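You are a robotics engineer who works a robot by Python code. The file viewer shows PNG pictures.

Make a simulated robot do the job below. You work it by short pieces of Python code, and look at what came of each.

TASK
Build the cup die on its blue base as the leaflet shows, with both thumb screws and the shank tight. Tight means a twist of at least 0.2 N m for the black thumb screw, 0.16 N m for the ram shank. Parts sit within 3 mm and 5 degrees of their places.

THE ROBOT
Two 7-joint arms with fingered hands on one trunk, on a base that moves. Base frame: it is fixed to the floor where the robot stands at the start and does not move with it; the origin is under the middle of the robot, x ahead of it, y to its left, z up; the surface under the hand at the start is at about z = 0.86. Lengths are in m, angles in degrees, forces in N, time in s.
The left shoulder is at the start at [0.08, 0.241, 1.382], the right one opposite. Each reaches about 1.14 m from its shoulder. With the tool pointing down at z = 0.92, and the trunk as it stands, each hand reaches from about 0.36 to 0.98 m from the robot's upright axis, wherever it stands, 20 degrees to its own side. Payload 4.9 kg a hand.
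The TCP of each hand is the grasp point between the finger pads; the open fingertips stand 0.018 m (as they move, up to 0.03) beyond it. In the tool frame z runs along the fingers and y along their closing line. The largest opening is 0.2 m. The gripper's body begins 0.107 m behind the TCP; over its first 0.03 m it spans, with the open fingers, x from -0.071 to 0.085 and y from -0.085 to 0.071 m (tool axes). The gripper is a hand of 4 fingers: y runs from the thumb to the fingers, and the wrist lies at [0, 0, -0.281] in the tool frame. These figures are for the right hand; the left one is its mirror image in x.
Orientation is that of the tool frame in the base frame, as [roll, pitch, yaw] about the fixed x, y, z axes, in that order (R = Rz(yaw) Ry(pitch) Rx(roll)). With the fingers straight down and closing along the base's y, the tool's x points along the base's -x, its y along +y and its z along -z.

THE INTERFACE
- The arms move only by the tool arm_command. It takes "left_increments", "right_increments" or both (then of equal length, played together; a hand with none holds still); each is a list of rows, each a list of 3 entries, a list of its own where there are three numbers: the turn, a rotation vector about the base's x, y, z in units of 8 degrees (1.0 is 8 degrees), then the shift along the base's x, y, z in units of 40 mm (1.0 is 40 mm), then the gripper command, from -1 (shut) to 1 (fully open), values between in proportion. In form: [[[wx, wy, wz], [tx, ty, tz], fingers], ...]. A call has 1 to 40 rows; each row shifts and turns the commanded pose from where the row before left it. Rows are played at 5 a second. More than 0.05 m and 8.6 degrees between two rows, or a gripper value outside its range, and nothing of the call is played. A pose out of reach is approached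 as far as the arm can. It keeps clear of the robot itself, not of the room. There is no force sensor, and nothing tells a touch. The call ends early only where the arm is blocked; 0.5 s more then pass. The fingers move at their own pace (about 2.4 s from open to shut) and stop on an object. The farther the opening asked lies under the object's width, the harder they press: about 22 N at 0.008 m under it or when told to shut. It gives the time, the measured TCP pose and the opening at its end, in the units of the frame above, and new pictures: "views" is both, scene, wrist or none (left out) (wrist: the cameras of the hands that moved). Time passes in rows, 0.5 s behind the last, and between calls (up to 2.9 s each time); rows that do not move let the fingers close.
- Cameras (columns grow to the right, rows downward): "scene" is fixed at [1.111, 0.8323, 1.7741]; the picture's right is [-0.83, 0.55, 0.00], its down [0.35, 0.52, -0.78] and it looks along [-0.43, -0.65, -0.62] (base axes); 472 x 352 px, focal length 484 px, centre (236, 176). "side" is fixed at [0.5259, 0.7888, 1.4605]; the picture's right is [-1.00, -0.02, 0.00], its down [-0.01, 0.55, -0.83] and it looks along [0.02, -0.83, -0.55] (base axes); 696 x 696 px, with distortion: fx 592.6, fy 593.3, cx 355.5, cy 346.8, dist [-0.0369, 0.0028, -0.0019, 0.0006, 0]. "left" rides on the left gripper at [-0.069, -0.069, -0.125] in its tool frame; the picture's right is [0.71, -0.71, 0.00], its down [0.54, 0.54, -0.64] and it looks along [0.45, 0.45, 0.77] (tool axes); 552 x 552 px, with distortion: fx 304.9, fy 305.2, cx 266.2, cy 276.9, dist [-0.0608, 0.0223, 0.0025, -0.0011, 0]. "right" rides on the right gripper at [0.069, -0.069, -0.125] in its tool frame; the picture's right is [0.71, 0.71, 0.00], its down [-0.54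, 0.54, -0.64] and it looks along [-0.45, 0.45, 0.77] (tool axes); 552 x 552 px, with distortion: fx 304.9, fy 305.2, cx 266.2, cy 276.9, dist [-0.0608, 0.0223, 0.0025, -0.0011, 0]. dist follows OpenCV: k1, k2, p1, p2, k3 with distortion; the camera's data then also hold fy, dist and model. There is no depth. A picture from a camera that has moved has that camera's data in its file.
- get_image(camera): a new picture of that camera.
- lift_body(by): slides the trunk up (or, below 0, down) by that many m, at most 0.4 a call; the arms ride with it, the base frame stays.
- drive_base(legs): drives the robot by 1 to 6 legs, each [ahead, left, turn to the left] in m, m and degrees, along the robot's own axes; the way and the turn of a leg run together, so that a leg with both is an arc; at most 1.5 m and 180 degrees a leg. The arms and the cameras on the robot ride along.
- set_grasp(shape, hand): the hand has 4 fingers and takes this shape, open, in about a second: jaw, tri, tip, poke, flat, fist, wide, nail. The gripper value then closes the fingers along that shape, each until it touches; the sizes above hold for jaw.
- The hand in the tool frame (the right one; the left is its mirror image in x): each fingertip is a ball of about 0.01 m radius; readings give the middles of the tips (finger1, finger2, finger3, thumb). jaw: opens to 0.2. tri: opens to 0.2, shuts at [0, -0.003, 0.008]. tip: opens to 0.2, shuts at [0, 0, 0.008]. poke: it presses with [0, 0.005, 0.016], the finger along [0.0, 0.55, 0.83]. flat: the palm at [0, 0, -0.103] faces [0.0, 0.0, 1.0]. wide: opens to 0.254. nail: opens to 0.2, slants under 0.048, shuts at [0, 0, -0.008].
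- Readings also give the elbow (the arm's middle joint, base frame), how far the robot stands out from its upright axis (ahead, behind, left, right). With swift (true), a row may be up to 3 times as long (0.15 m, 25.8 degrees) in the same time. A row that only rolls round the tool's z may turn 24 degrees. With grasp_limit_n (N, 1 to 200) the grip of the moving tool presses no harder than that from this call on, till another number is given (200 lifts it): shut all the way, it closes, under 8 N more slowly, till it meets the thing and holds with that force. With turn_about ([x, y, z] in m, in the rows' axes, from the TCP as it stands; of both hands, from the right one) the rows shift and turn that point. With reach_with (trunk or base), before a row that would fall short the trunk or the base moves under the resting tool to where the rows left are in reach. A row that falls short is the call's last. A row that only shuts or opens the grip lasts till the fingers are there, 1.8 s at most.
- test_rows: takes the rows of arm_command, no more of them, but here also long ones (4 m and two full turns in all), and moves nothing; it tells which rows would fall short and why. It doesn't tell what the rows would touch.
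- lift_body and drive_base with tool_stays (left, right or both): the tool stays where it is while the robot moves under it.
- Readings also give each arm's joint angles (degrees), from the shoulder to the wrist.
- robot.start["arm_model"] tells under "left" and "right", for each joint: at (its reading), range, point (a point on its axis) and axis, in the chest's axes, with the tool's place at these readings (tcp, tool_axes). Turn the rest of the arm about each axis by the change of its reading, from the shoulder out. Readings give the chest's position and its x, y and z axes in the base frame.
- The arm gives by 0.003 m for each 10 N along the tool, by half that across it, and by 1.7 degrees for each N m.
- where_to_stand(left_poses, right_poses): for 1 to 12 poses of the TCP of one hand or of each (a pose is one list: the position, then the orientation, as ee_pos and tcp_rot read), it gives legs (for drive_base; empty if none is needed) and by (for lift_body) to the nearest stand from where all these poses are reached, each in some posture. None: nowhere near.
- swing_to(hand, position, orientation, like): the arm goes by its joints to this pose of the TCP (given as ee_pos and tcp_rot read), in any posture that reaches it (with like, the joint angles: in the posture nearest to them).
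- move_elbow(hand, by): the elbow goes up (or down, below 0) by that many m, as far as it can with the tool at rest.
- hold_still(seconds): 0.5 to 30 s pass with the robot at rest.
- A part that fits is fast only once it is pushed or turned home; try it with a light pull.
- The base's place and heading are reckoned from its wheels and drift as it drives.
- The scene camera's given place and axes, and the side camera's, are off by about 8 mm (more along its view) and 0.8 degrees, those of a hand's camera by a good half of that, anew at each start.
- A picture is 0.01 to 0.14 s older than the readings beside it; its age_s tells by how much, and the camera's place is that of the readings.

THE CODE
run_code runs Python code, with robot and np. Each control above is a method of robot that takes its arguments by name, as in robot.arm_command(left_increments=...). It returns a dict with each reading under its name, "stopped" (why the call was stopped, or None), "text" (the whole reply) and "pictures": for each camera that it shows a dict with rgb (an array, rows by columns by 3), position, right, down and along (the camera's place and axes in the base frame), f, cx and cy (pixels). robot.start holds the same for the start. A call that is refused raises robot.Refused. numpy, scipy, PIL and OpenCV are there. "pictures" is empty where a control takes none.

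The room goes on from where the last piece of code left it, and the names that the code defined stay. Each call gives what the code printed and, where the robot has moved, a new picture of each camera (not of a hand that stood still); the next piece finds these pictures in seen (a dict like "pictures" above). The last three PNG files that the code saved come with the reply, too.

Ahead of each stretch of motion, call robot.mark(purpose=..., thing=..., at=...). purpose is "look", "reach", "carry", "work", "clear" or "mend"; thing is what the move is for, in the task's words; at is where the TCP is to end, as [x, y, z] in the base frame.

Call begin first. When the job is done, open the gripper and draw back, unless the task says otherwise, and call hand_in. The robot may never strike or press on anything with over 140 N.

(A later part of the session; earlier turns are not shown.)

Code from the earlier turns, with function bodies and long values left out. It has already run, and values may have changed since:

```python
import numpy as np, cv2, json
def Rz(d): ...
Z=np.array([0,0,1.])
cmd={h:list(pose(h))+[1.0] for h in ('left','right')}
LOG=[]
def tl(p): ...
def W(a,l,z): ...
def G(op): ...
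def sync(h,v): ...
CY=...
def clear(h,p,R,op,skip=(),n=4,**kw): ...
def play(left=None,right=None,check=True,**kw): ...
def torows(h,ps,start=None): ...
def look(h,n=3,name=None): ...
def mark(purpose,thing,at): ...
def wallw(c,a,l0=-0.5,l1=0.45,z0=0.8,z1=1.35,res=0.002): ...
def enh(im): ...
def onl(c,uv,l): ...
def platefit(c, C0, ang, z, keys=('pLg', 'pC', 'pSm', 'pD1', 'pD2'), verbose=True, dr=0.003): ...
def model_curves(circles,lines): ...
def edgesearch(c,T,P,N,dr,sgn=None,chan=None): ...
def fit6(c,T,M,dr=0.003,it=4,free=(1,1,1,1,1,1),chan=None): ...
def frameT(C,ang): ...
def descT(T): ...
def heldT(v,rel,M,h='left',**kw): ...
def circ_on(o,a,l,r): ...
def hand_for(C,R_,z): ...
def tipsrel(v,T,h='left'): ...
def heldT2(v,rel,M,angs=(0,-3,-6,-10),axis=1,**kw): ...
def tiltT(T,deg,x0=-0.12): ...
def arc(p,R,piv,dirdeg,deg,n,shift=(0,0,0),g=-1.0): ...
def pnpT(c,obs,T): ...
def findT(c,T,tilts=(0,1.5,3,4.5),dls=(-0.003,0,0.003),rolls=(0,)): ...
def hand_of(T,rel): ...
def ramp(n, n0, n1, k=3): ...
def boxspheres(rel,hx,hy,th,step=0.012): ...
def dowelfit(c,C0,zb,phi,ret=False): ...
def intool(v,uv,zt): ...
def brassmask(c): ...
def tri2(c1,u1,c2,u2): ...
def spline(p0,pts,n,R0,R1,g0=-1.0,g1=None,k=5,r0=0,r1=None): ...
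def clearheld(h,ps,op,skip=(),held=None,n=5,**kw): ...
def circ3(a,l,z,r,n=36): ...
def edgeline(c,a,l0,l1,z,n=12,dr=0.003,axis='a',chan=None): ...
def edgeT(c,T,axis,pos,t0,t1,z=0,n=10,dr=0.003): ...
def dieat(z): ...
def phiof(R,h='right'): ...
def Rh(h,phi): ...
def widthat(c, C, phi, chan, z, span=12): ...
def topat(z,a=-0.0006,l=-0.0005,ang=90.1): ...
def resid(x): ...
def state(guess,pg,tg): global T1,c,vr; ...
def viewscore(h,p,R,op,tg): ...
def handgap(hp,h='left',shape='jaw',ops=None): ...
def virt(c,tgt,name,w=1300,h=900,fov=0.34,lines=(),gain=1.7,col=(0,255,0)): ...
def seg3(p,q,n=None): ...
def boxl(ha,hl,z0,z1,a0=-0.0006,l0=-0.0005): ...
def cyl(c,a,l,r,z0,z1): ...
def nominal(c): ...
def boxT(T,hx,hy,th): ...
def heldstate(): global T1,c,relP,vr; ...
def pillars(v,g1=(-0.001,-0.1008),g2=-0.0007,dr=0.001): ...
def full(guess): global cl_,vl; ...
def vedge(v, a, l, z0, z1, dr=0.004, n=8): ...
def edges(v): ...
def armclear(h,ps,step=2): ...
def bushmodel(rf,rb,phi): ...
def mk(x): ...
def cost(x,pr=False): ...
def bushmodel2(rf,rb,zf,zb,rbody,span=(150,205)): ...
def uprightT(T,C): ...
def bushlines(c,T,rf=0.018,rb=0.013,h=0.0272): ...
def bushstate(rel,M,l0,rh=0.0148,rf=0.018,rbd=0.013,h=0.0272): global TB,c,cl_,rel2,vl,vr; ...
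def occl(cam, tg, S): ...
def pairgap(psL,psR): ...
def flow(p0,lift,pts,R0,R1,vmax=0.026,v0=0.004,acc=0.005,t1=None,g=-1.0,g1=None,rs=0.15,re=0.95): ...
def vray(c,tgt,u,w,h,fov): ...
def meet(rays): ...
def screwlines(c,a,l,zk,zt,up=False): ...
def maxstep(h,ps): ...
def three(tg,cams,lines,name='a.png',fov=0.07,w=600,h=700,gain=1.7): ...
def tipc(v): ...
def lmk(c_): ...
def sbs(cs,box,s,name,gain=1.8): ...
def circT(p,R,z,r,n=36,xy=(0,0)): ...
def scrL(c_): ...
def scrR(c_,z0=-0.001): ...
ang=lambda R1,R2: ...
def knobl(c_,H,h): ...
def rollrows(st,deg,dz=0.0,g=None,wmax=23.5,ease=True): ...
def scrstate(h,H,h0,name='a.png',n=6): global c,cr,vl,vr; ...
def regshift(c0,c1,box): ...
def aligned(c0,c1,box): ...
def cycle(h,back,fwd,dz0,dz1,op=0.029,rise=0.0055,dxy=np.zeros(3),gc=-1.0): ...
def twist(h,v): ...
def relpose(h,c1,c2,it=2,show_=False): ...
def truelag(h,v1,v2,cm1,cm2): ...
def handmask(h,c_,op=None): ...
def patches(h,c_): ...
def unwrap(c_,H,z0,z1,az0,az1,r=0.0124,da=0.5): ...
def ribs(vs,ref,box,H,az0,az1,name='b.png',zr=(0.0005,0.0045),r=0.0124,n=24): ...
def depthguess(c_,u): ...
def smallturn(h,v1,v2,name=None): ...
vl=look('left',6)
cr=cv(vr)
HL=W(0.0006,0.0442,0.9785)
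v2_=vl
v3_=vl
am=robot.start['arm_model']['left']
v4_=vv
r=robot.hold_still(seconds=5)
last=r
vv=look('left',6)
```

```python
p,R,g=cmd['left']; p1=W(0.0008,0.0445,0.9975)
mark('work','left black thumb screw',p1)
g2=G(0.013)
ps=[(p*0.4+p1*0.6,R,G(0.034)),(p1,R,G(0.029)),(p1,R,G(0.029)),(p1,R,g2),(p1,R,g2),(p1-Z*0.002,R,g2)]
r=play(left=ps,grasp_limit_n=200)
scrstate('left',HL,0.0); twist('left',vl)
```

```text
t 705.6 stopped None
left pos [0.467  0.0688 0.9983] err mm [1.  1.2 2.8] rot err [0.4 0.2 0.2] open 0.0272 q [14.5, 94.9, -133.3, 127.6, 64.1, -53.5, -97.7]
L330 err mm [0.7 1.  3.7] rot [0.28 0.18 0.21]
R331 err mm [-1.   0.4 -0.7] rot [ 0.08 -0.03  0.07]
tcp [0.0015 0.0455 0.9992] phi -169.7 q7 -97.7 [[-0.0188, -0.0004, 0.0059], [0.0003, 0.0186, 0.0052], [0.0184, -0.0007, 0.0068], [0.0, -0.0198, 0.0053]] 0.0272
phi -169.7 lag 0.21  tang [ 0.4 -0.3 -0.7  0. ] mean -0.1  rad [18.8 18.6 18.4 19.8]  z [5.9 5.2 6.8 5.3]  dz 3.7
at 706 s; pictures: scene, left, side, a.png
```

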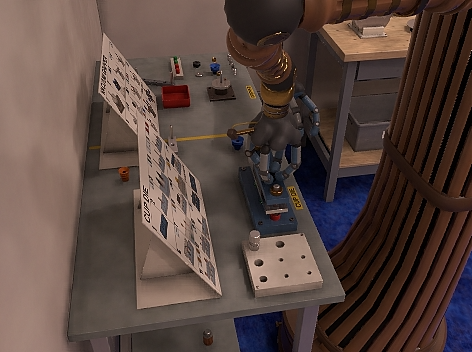

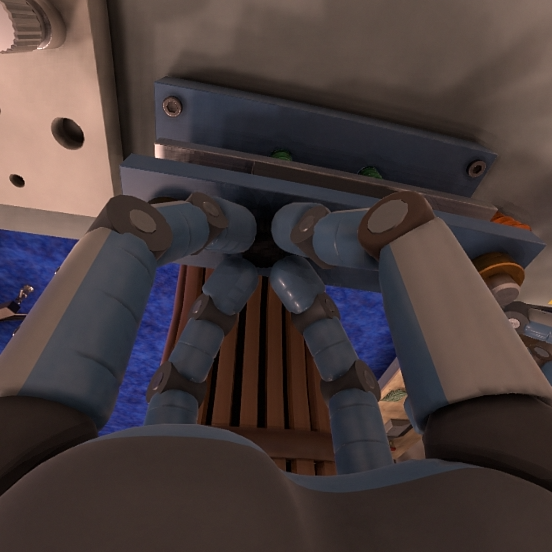

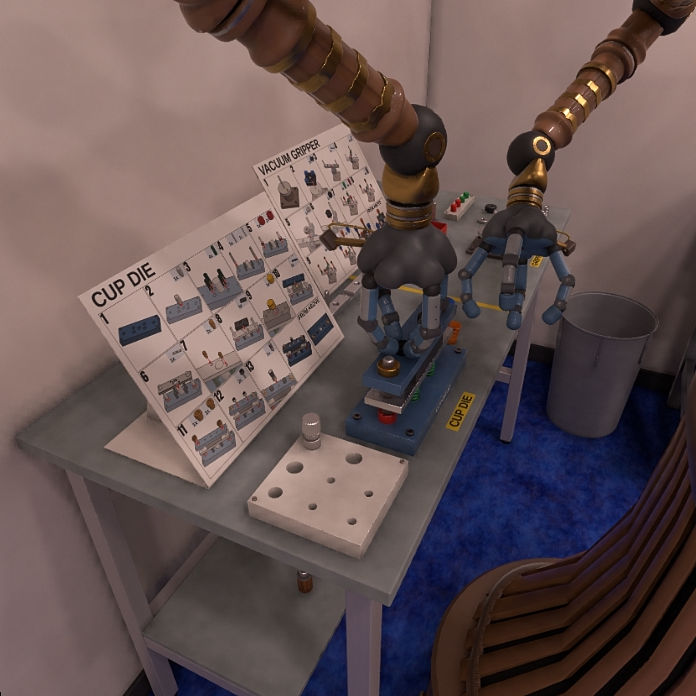

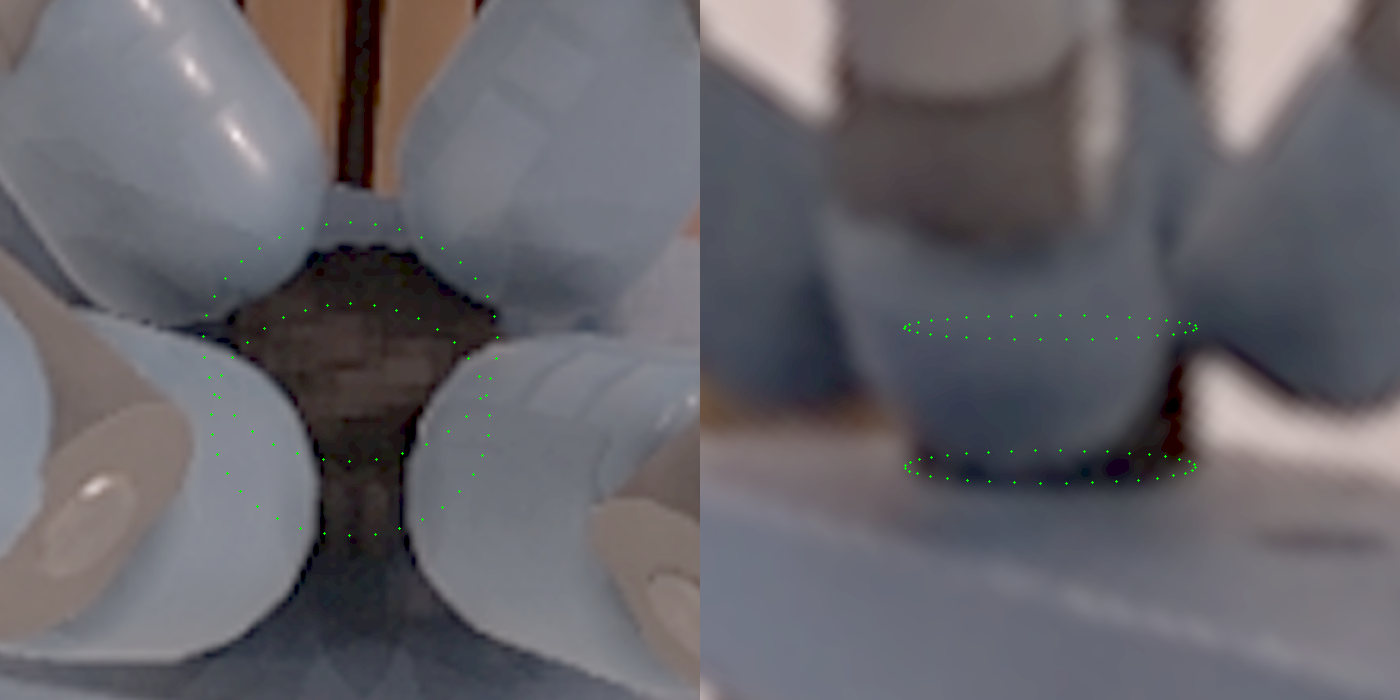

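```python
def tstep(h,deg,dz=0.0,vprev=None,n=4,**kw):
    p,R,g=cmd[h]
    ps=[(p+Z*dz*x,R@Rz(deg*x),g) for x in (0.5,1)]
    import io,contextlib
    r=play(**{h:ps+[ps[-1]]},quiet=True,**kw)
    with contextlib.redirect_stdout(io.StringIO()): v=look(h,n)
    twist(h,v)
    if vprev:
        try:
            with contextlib.redirect_stdout(io.StringIO()): e=smallturn(h,vprev,v)
            print('   image turn %.3f (cmd %.1f) shift %s  q7 %s'%(-np.degrees(e[5]),deg,np.round(e[:3]*1000,2),last[h+'_joint angles'][6]))
        except Exception as ex: print('   no image turn',ex)
    return v
seqL=[vl]
seqL.append(tstep('left',6,-0.004,seqL[-1]))
seqL.append(tstep('left',6,0,seqL[-1]))
seqL.append(tstep('left',6,0,seqL[-1]))
scrstate('left',HL,0.0)
```

```text
phi -175.7 lag 0.20  tang [-1.  -1.1 -0.6  0. ] mean -0.7  rad [20.5 18.7 19.  19.8]  z [5.6 5.9 6.5 5.3]  dz 7.1
   image turn 6.325 (cmd 6.0) shift [-1.31 -1.51 -2.22]  q7 -104.0
phi 178.6 lag 0.56  tang [-3.3 -2.2 -1.6  0. ] mean -1.8  rad [20.3 18.9 18.9 19.8]  z [5.7 6.3 6.4 5.3]  dz 6.9
   image turn 5.267 (cmd 6.0) shift [ 0.49  0.51 -0.87]  q7 -110.2
phi 172.4 lag 0.32  tang [-3.9 -3.5 -2.7  0. ] mean -2.5  rad [19.9 18.6 18.  19.8]  z [5.4 3.8 6.1 5.3]  dz 6.7
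   image turn 6.259 (cmd 6.0) shift [-2.09  0.93 -0.56]  q7 -115.3
L335 err mm [-0.3 -0.5  6.7] rot [ 0.36 -0.1   0.32]
R336 err mm [-1.   0.3 -0.9] rot [ 0.09 -0.04  0.07]
tcp [0.0005 0.044  0.9982] phi 172.4 q7 -115.3 [[-0.0199, 0.0039, 0.0054], [0.0035, 0.0186, 0.0038], [0.018, -0.0027, 0.0061], [0.0, -0.0198, 0.0053]] 0.0277
at 708 s; pictures: scene, left, side, a.png
```

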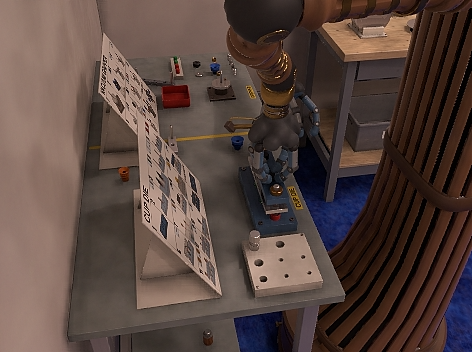

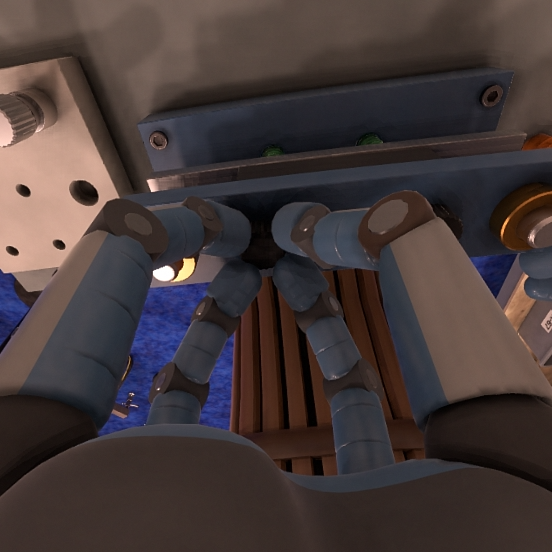

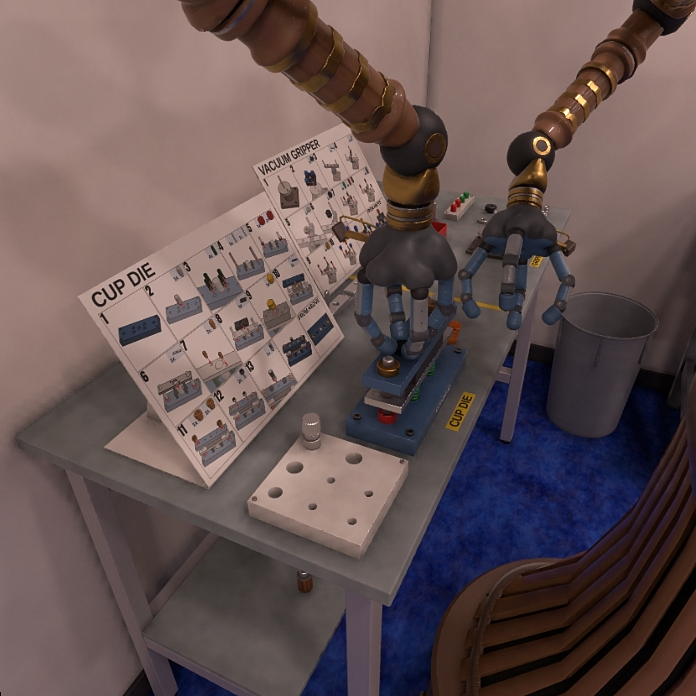

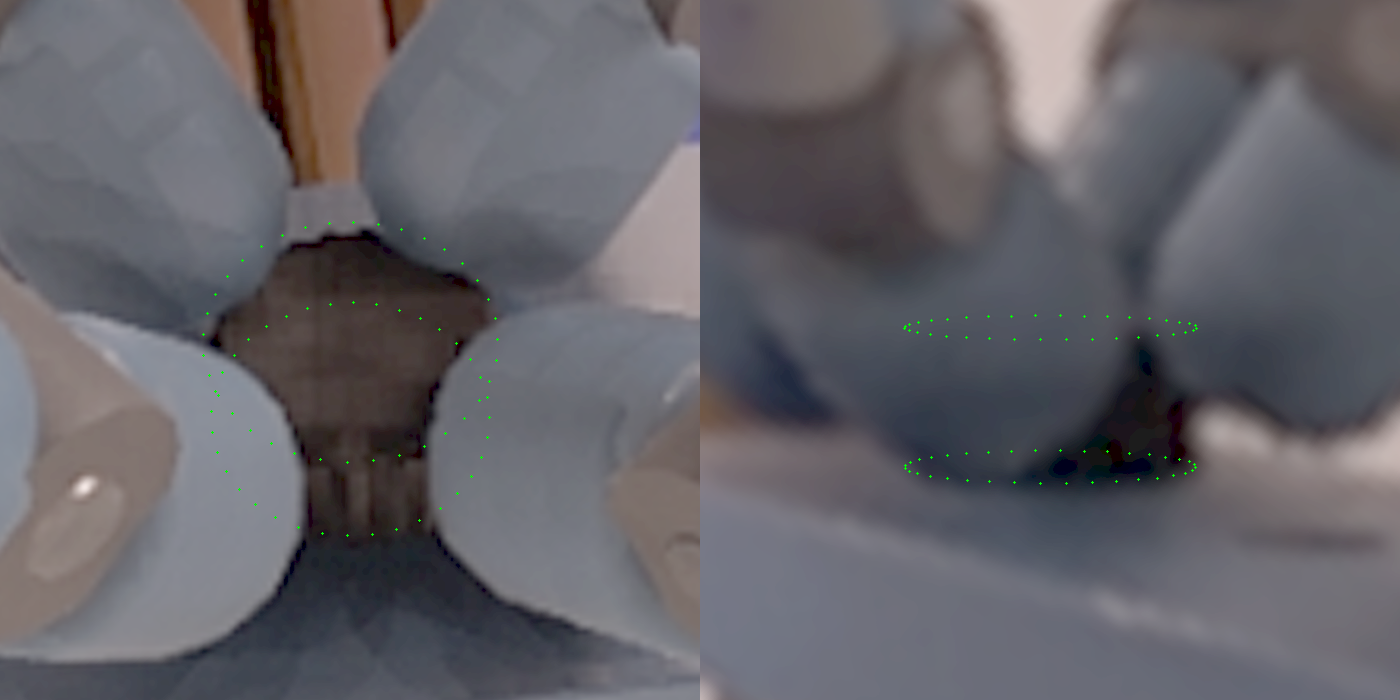

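```python
for i in range(3): seqL.append(tstep('left',6,0,seqL[-1]))
scrstate('left',HL,0.0)
```

```text
phi 166.2 lag 0.14  tang [-3.9  0.2  0.7  0.6] mean -0.6  rad [19.9 20.5 18.7 20.7]  z [5.4 5.6 5.5 6.6]  dz 6.4
   image turn 6.122 (cmd 6.0) shift [ 0.68  1.91 -0.92]  q7 -122.7
phi 160.3 lag 0.30  tang [-4.  -1.4 -0.9 -0.1] mean -1.6  rad [18.4 17.1 19.8 20.2]  z [5.3 4.5 6.1 6.1]  dz 6.3
   image turn 5.895 (cmd 6.0) shift [ 0.65  1.28 -0.05]  q7 -127.8
phi 154.6 lag 0.51  tang [-3.  -2.4 -1.8 -0.1] mean -1.8  rad [17.6 18.4 19.5 20.2]  z [4.9 6.6 6.6 6.1]  dz 6.5
   image turn 5.350 (cmd 6.0) shift [-0.21 -0.42 -0.19]  q7 -133.0
L340 err mm [0.6 0.6 6.5] rot [ 0.2  -0.03  0.51]
R341 err mm [-0.4  0.8 -0.6] rot [ 0.08 -0.04  0.08]
tcp [0.0014 0.0451 0.998 ] phi 154.6 q7 -133.0 [[-0.0176, 0.003, 0.0049], [0.0024, 0.0184, 0.0066], [0.0195, -0.0018, 0.0066], [-0.0001, -0.0202, 0.0061]] 0.0273
at 711 s; pictures: scene, left, side, a.png
```

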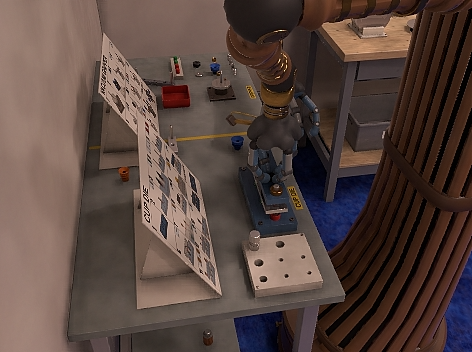

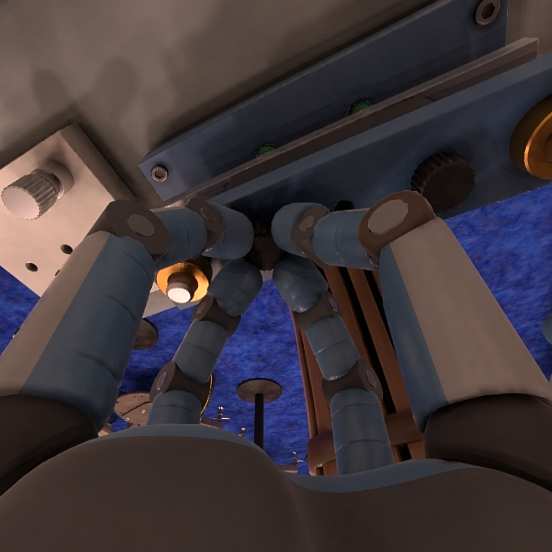

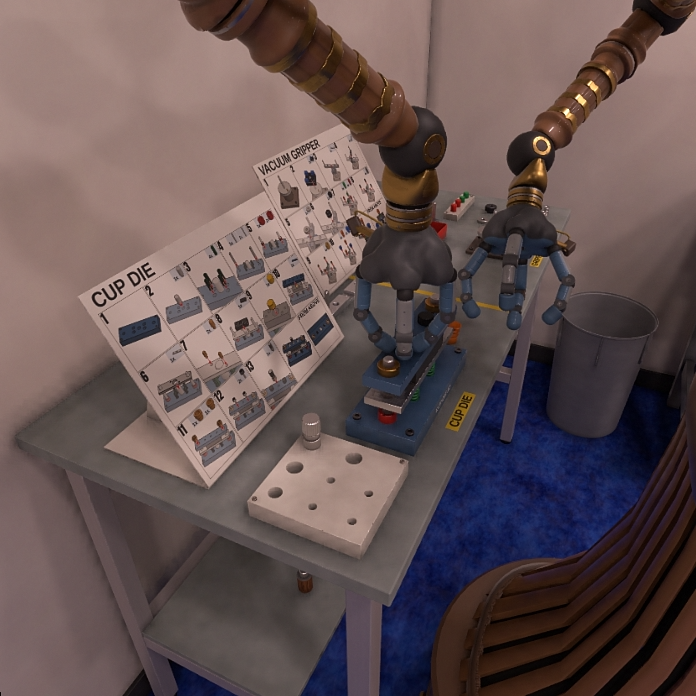

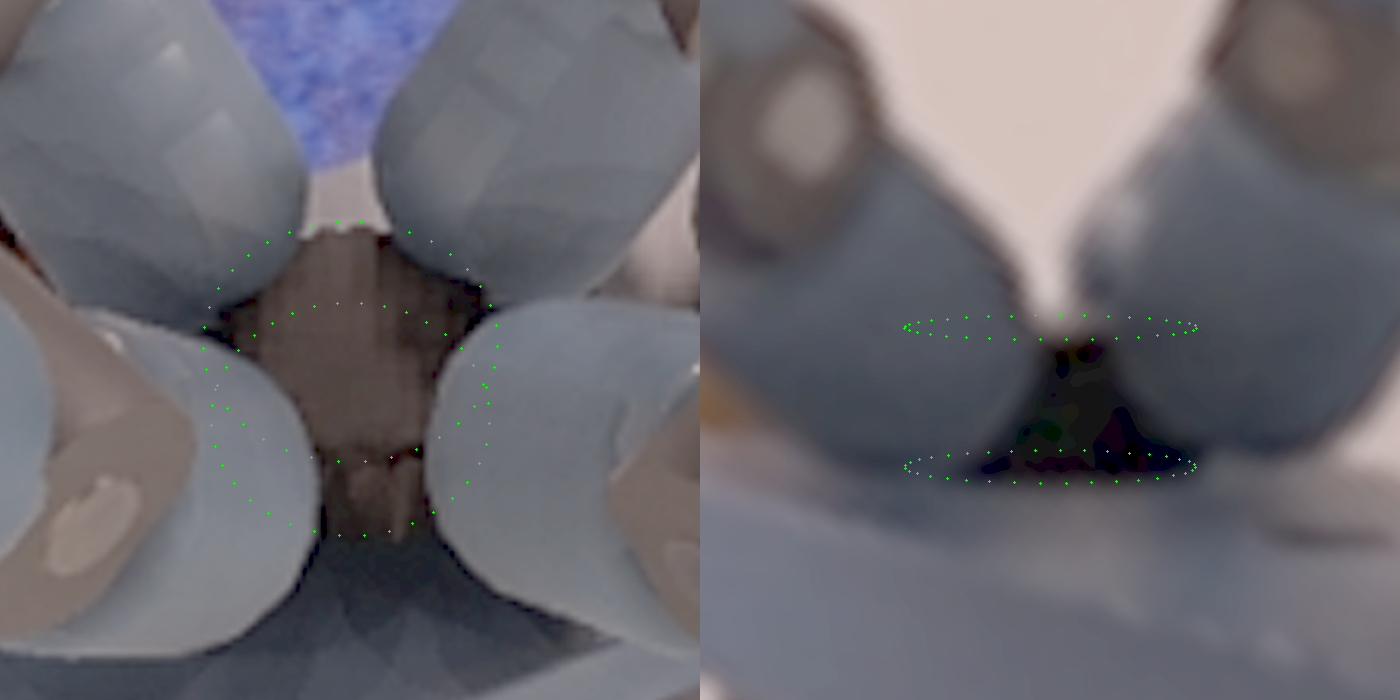

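```python
p,R,g=cmd['left']; p1=p+Z*0.0065
mark('clear','left black thumb screw',p1+Z*0.02)
ps=[(p1,R,g),(p1,R,G(0.036)),(p1,R,G(0.036))]
r=play(left=ps,grasp_limit_n=200)
scrstate('left',HL,0.0); twist('left',vl); smallturn('left',seqL[-1],vl); vrel=vl
seqF=[vl]
if last['left_opening']>0.034 and min(np.hypot(*np.array(last['left_fingertips'])[:,:2].T))>0.025:
    for i in range(3): seqF.append(tstep('left',-6,0.006,seqF[-1]))
```

```text
t 712.6 stopped None
left pos [0.4648 0.0671 0.9996] err mm [-1.2 -0.5  1.6] rot err [0.1 0.2 0.1] open 0.0359 q [13.9, 95.4, -133.8, 127.7, 63.9, -52.8, -133.3]
L342 err mm [-0.3 -1.1  2.1] rot [0.12 0.22 0.17]
R343 err mm [-0.2  0.8 -0.4] rot [ 0.08 -0.03  0.08]
tcp [0.0005 0.0434 1.0001] phi 154.2 q7 -133.3 [[-0.0259, 0.0009, 0.0076], [0.0018, 0.0277, 0.0071], [0.0271, 0.0001, 0.0087], [0.0003, -0.0265, 0.0083]] 0.0359
phi 154.2 lag 0.17  tang [-0.9 -1.8  0.1  0.3] mean -0.6  rad [25.9 27.7 27.1 26.5]  z [7.6 7.1 8.7 8.3]  dz 2.1
L339 -> L342 69 pts, res 0.181 turn [-0.086  0.119 -0.892] shift [-1.2  -0.83  2.28]  => 0.52 N m
phi 159.9 lag -0.19  tang [ 0.3 -1.   0.   0.3] mean -0.1  rad [28.5 27.1 27.7 26.5]  z [8.4 8.6 7.8 8.3]  dz 2.6
   image turn -5.381 (cmd -6.0) shift [0.89 0.95 5.86]  q7 -128.5
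phi 166.0 lag -0.05  tang [ 0.3 -1.   0.   0.3] mean -0.1  rad [28.5 27.1 27.7 26.5]  z [8.4 8.6 7.8 8.3]  dz 1.6
   image turn -6.530 (cmd -6.0) shift [ 1.88 -1.22  6.93]  q7 -122.9
phi 172.3 lag 0.21  tang [ 0.3 -1.   0.   0.3] mean -0.1  rad [28.5 27.1 27.7 26.5]  z [8.4 8.6 7.8 8.3]  dz 1.9
   image turn -5.709 (cmd -6.0) shift [-0.49 -1.96  6.82]  q7 -117.8
at 715 s; pictures: scene, left, side, a.png
```

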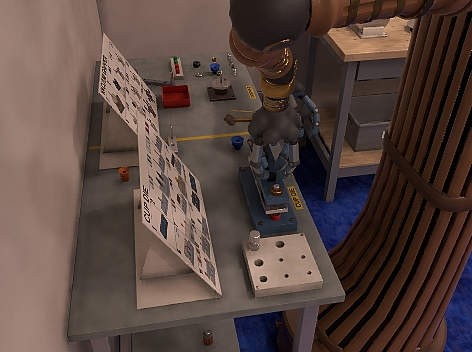

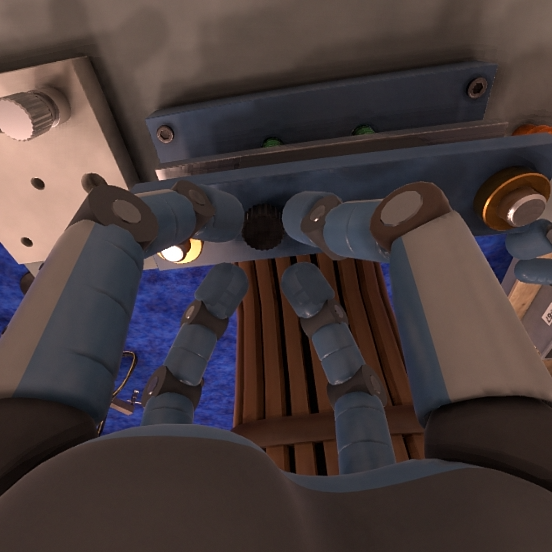

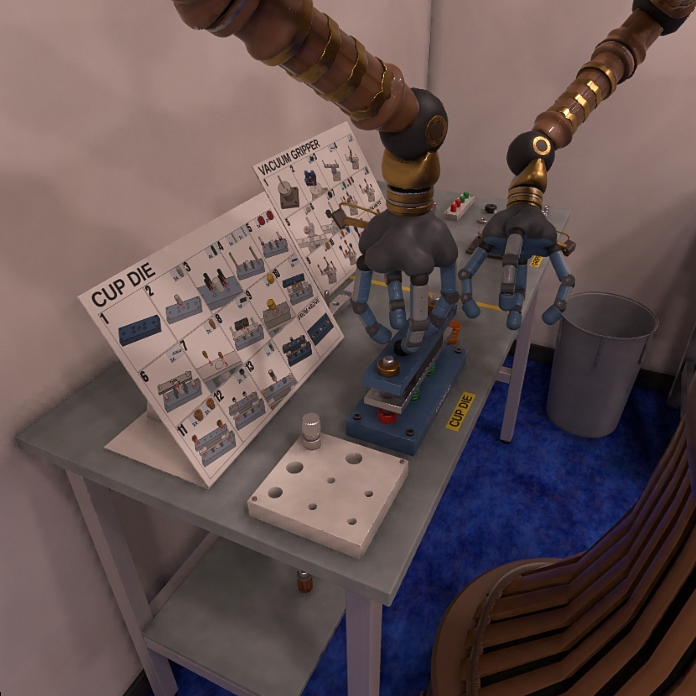

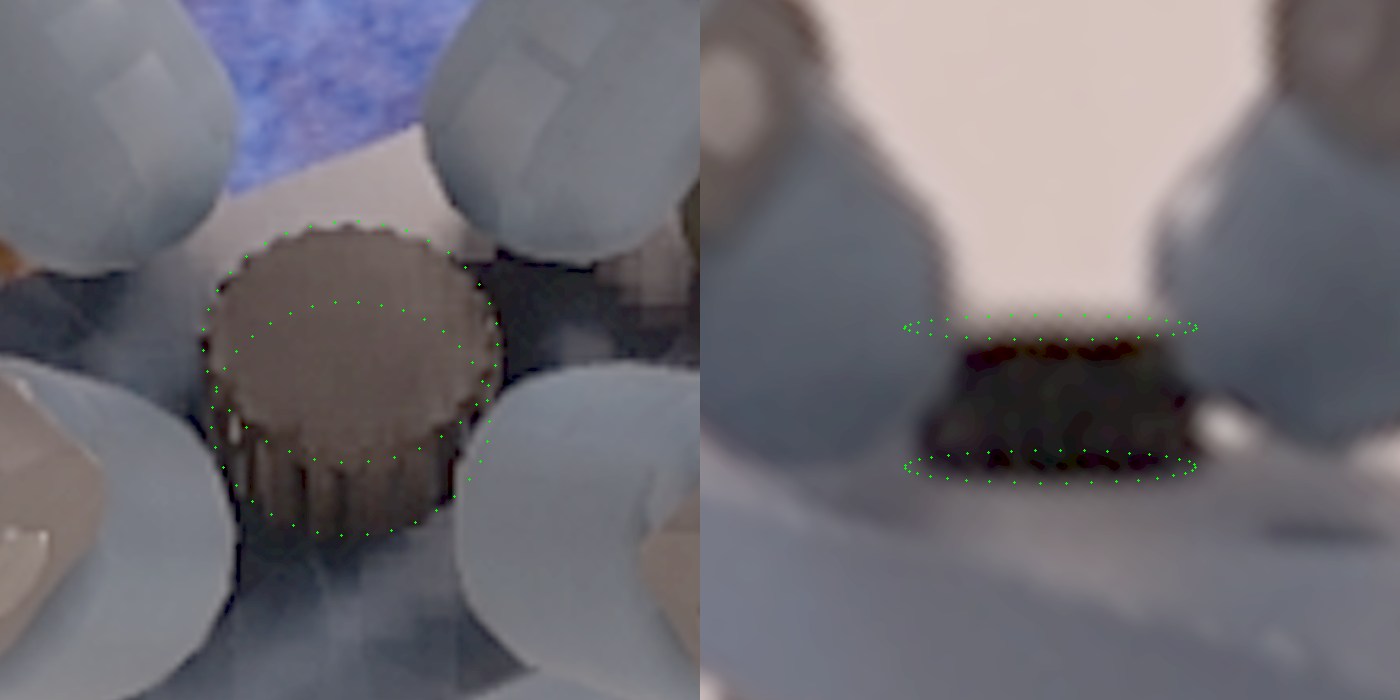

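```python
CY['kL']=(0.0008,0.0445,0.0125,0.9785,0.9905); CY.pop('k2',None)
HR=W(0.0,-0.0485,0.9785)
vl=seqF[-1]; sync('left',vl); p,R,g=cmd['left']; print(tl(p),phiof(R,'left'))
p1=W(0.0,-0.0485,1.013); R1=Rh('left',-65)
ps=flow(p,0,[W(0.0005,0.02,1.027),W(0.0,-0.025,1.026),p1],R,R1,vmax=0.0075,v0=0.004,acc=0.002,g=g,g1=G(0.031),rs=0.0,re=1.0)
print(len(ps),maxstep('left',ps),handgap(ps),clearheld('left',ps,0.036))
t=robot.test_rows(left_increments=torows('left',ps)); print(t['text'])
p2=W(0,-0.0485,0.9975)
for ph in (-65,-90,-115): print(ph,clear('left',p2,Rh('left',ph),0.029,skip=('kR',)),handgap([(p2,Rh('left',ph),G(0.03))]))
```

```text
[0.0015 0.0438 1.0179] 172.25369593074183
15 (np.float64(7.0), np.float64(10.9)) 50.9 [(8.1, 'B1s'), (8.2, 'pR'), (10.3, 'kR'), (13.6, 'kL'), (15.7, 'topp')]
every row is in reach
left fingertips at the last pose, as now bent (base frame): [[0.407, 0.005, 1.005], [0.408, -0.034, 1.004], [0.447, -0.034, 1.005], [0.446, 0.004, 1.005]]
-65 [(0.2, 'topp'), (0.4, 'B1s'), (3.2, 'pR'), (20.3, 'die')] 58.5
-90 [(0.2, 'topp'), (9.8, 'B1s'), (16.0, 'pR'), (20.3, 'die')] 41.4
-115 [(0.2, 'topp'), (0.4, 'B1s'), (3.2, 'pR'), (20.3, 'die')] 42.1
at 715 s; pictures: scene, side
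```

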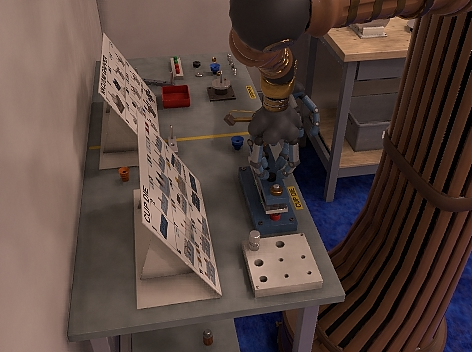

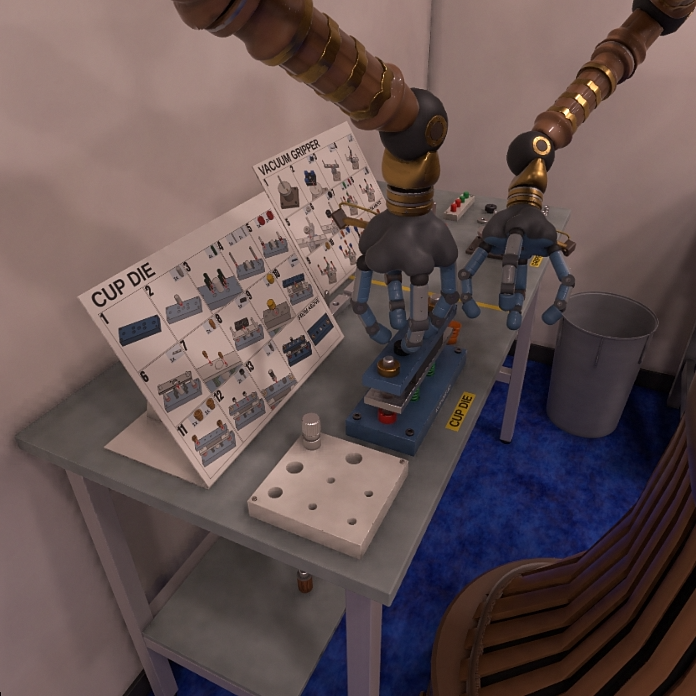

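```python
R1=Rh('left',-72)
ps=flow(p,0,[W(0.0005,0.02,1.027),W(0.0,-0.025,1.026),p1],R,R1,vmax=0.0058,v0=0.004,acc=0.002,g=g,g1=G(0.031),rs=0.0,re=1.0)
print(len(ps),maxstep('left',ps),handgap(ps),clearheld('left',ps,0.036))
assert maxstep('left',ps)[1]<8.55
mark('reach','right black thumb screw',p1)
r=play(left=ps+[ps[-1]])
scrstate('left',HR,0.0); twist('left',vl)
```

```text
18 (np.float64(5.6), np.float64(8.2)) 48.5 [(9.4, 'B1s'), (10.4, 'kR'), (10.6, 'pR'), (13.6, 'kL'), (15.7, 'topp')]
t 718.9 stopped None
left pos [ 0.4257 -0.0152  1.0127] err mm [-1.1  1.6 -0.3] rot err [ 0.4  0.  -0.2] open 0.0318 q [16.0, 73.1, -113.6, 121.1, 63.1, -79.9, -9.1]
L347 err mm [-1.7  0.8 -0.3] rot [ 0.38  0.07 -0.2 ]
R348 err mm [-0.3  1.  -0.5] rot [ 0.08 -0.03  0.08]
tcp [-0.0017 -0.0477  1.0127] phi -72.2 q7 -9.1 [[-0.0263, 0.0002, 0.0083], [-0.0001, 0.0254, 0.0082], [0.0242, -0.0001, 0.0078], [0.0, -0.0265, 0.0084]] 0.0318
phi -72.2 lag -0.20  tang [-0.2  0.1 -0.1  0. ] mean -0.1  rad [26.3 25.4 24.2 26.5]  z [8.3 8.2 7.8 8.4]  dz -0.3
at 719 s; pictures: scene, left, side, a.png
```

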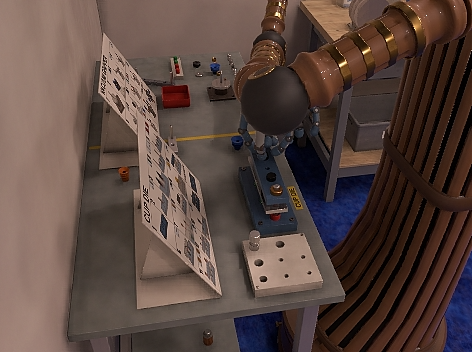

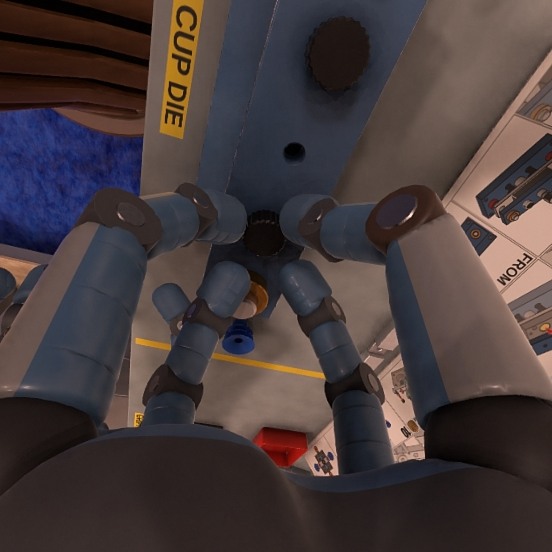

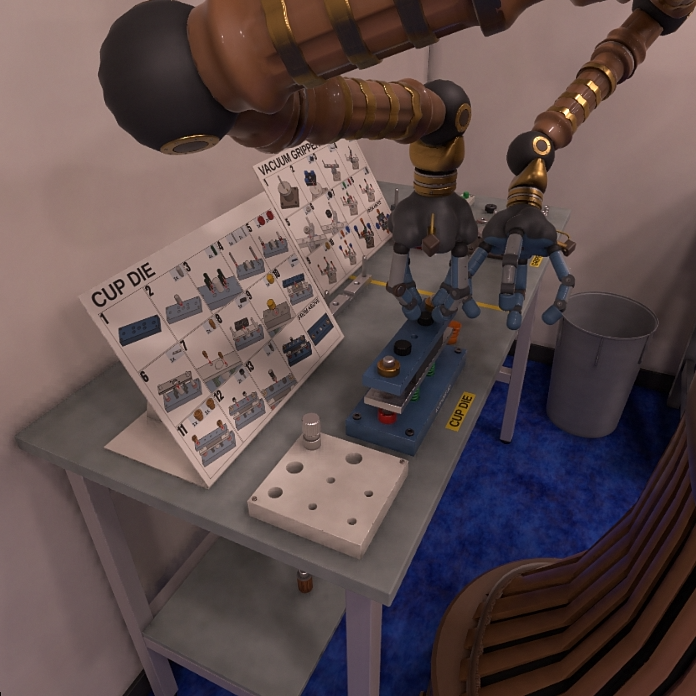

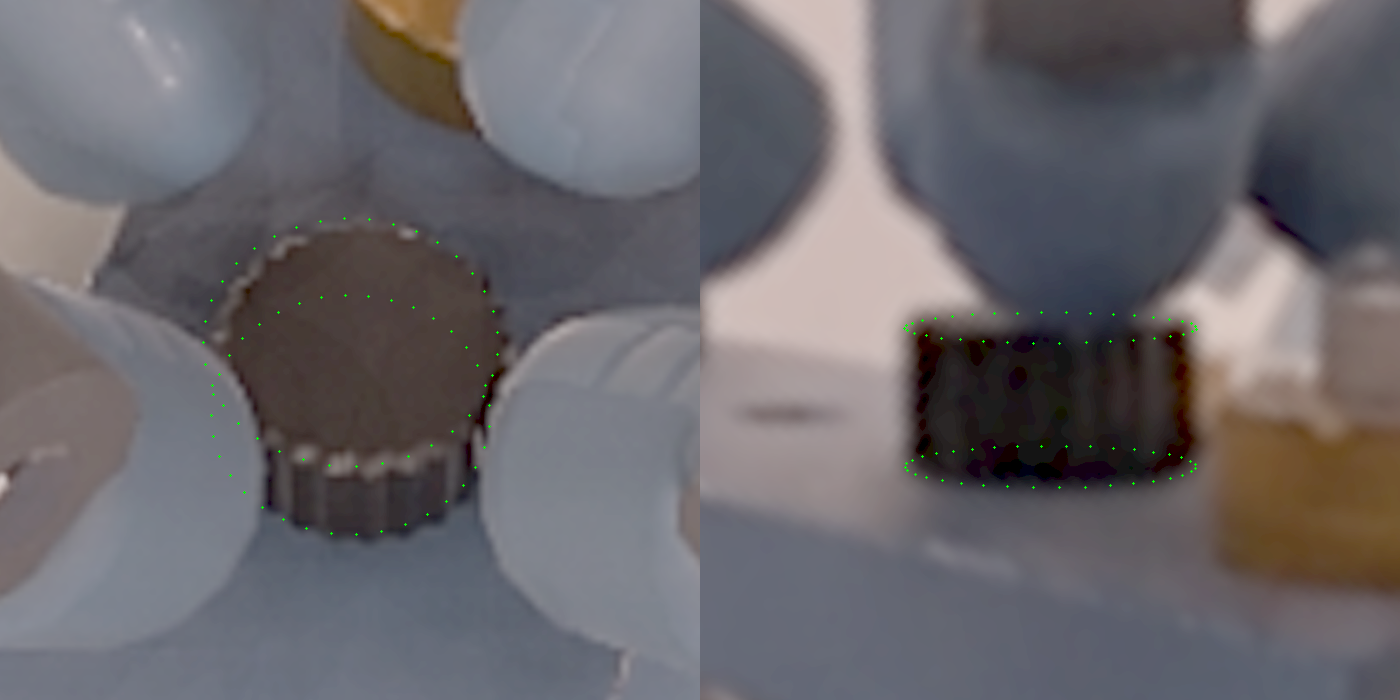

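```python
vR0=vl; cR0=cr
sync('left',vl); p,R,g=cmd['left']; HR=W(-0.001,-0.0488,0.9785); p1=W(-0.001,-0.0488,0.9972)
mark('work','right black thumb screw',p1)
ps=[(p*0.65+p1*0.35,R,G(0.031)),(p*0.25+p1*0.75,R,G(0.031)),(p1,R,G(0.031)),(p1,R,G(0.031)),(p1,R,g2),(p1,R,g2),(p1-Z*0.003,R,g2),(p1-Z*0.005,R,g2)]
r=play(left=ps,grasp_limit_n=200)
scrstate('left',HR,0.0); twist('left',vl)
```

```text
t 721.7 stopped None
left pos [ 0.4268 -0.0161  0.993 ] err mm [1.  0.5 0.8] rot err [0.1 0.  0.1] open 0.022 q [15.9, 71.8, -114.9, 119.2, 61.7, -78.8, -9.9]
L349 err mm [0.2 0.7 1. ] rot [0.06 0.03 0.07]
R350 err mm [-0.5  0.9 -0.7] rot [ 0.08 -0.03  0.08]
tcp [-0.0008 -0.0481  0.9932] phi -72.1 q7 -9.9 [[-0.0181, 0.001, 0.0066], [0.0011, 0.0177, 0.006], [0.0168, -0.0001, 0.0075], [0.0002, -0.0169, 0.0061]] 0.022
phi -72.1 lag 0.07  tang [-1.  -1.1 -0.1  0.2] mean -0.5  rad [18.1 17.7 16.8 16.9]  z [6.6 6.  7.5 6.1]  dz 1.0
at 722 s; pictures: scene, left, side, a.png
```

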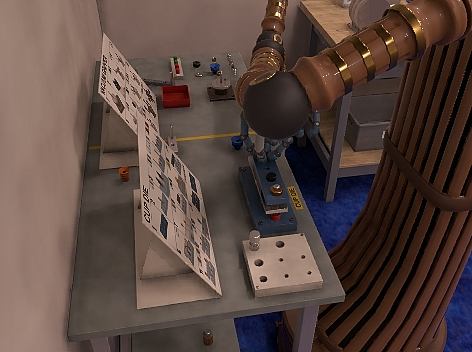

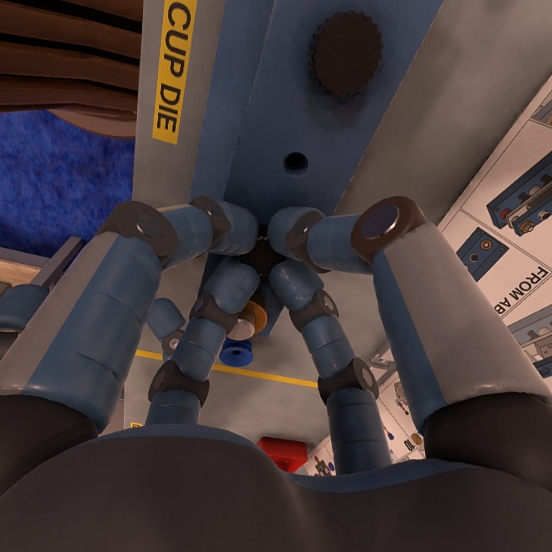

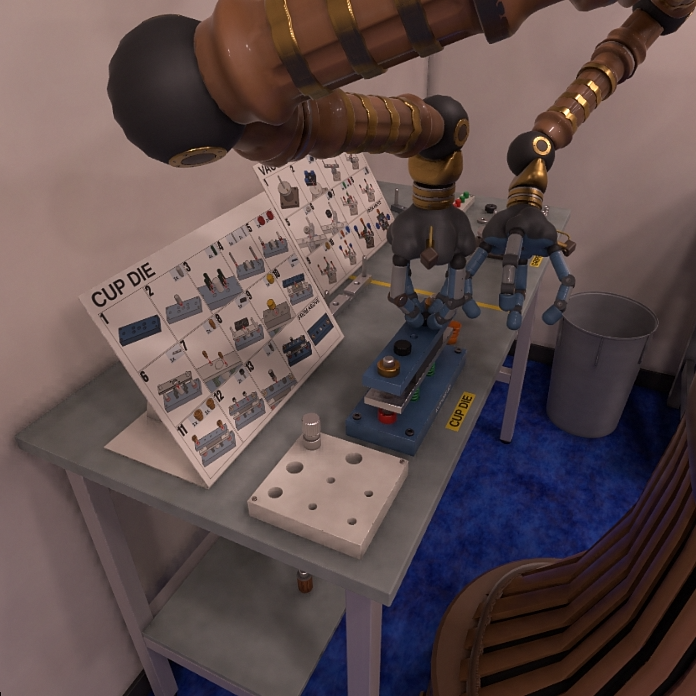

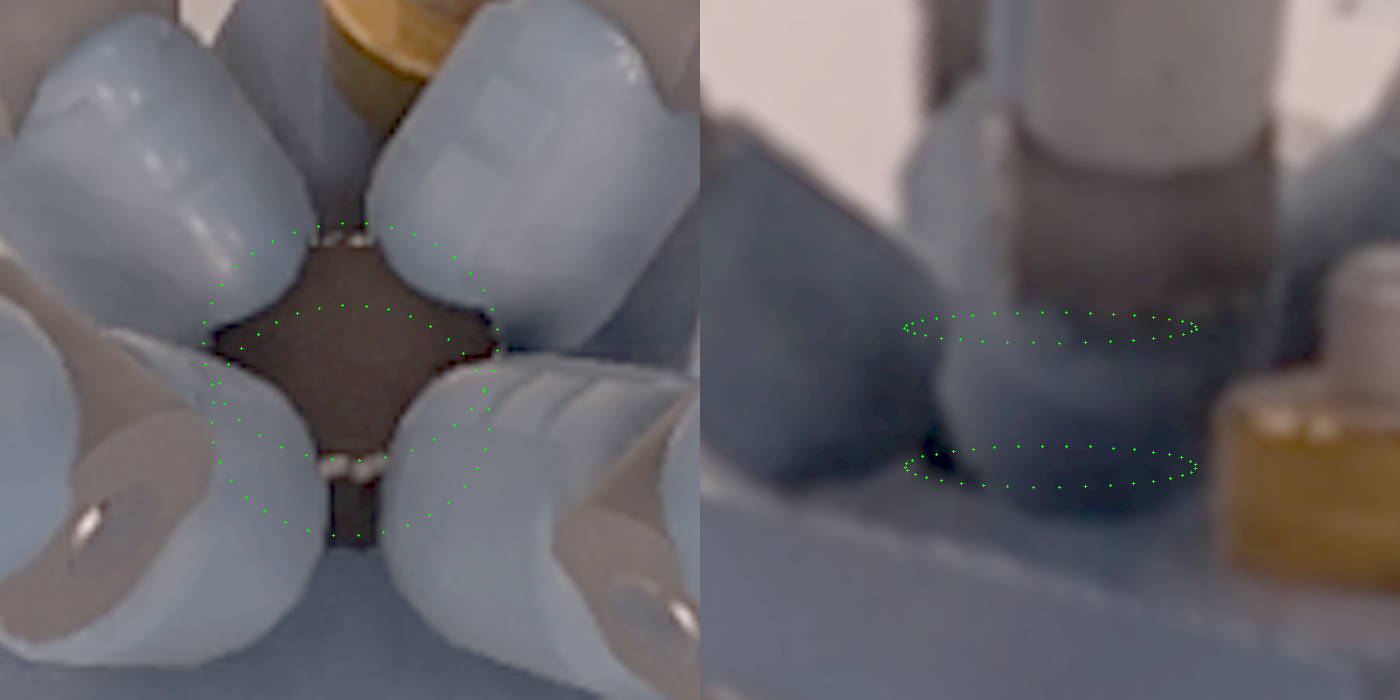

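```python
vR1=vl
ps=rollrows(cmd['left'],40,dz=0.001,wmax=12)
r=play(left=ps+[ps[-1]]*2,grasp_limit_n=200)
scrstate('left',HR,0.0); twist('left',vl)
```

```text
t 723.0 stopped None
left pos [ 0.427  -0.0163  0.9929] err mm [ 1.2  0.3 -0.3] rot err [-0.2  0.   0.2] open 0.0212 q [12.4, 78.6, -119.3, 119.3, 64.6, -71.3, -45.8]
L351 err mm [ 1.   0.6 -0. ] rot [-0.16  0.06  0.18]
R352 err mm [-0.1  1.1 -0.6] rot [ 0.08 -0.03  0.08]
tcp [-0.     -0.0482  0.9932] phi -112.0 q7 -45.8 [[-0.0163, 0.0035, 0.0055], [0.0049, 0.017, 0.0065], [0.0139, -0.0061, 0.0059], [0.0001, -0.0153, 0.006]] 0.0212
phi -112.0 lag 0.18  tang [-3.5 -4.9 -6.1  0.1] mean -3.6  rad [16.3 17.  13.9 15.3]  z [5.5 6.5 5.9 6. ]  dz -0.0
at 723 s; pictures: scene, left, side, a.png
```

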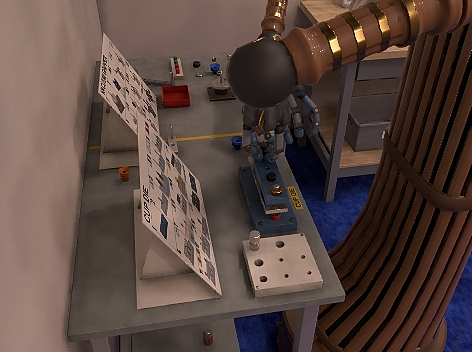

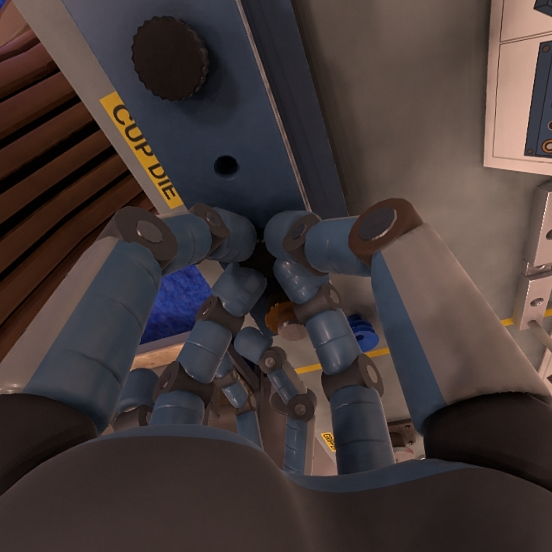

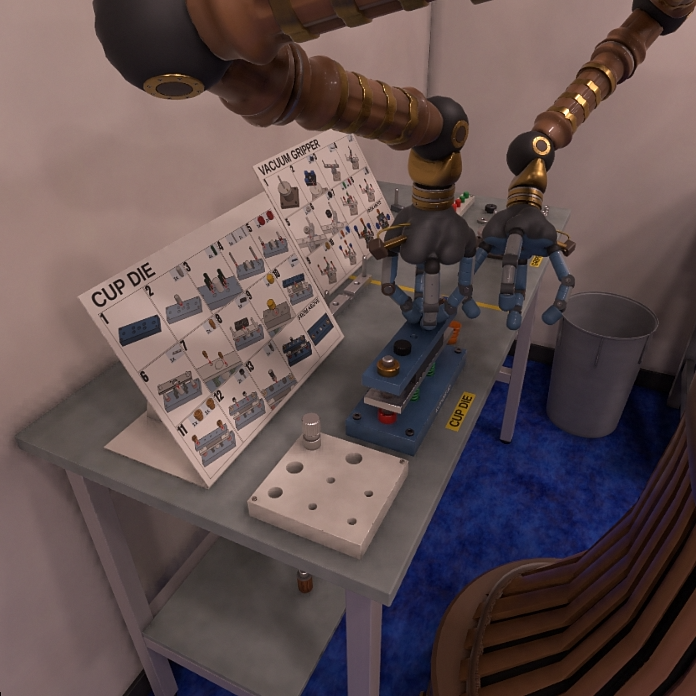

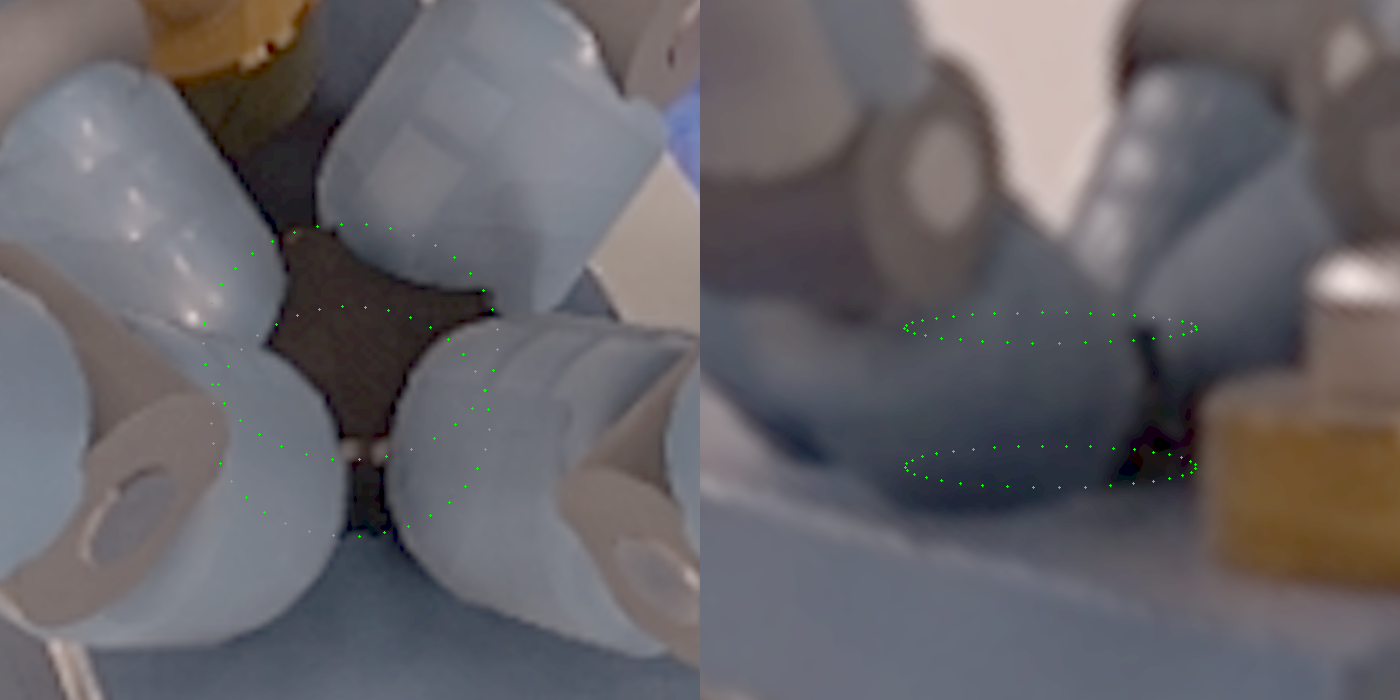

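```python
vR2=vl
r=robot.hold_still(seconds=1.5); last=r; LOG.append(r)
vR3=look('left',6); twist('left',vR3); smallturn('left',vR2,vR3); print(last['left_joint angles'])
```

```text
L353 err mm [ 1.   0.7 -0. ] rot [-0.16  0.04  0.17]
phi -112.0 lag 0.17  tang [-3.5 -4.9 -6.1  0.5] mean -3.5  rad [16.3 17.  13.9 14. ]  z [5.5 6.5 5.9 4.4]  dz -0.0
L351 -> L353 79 pts, res 0.057 turn [-0.003 -0.028 -0.036] shift [ 0.02  0.1  -0.03]  => 0.02 N m
[12.4, 78.6, -119.3, 119.3, 64.5, -71.3, -45.8]
at 725 s; pictures: scene, side
```

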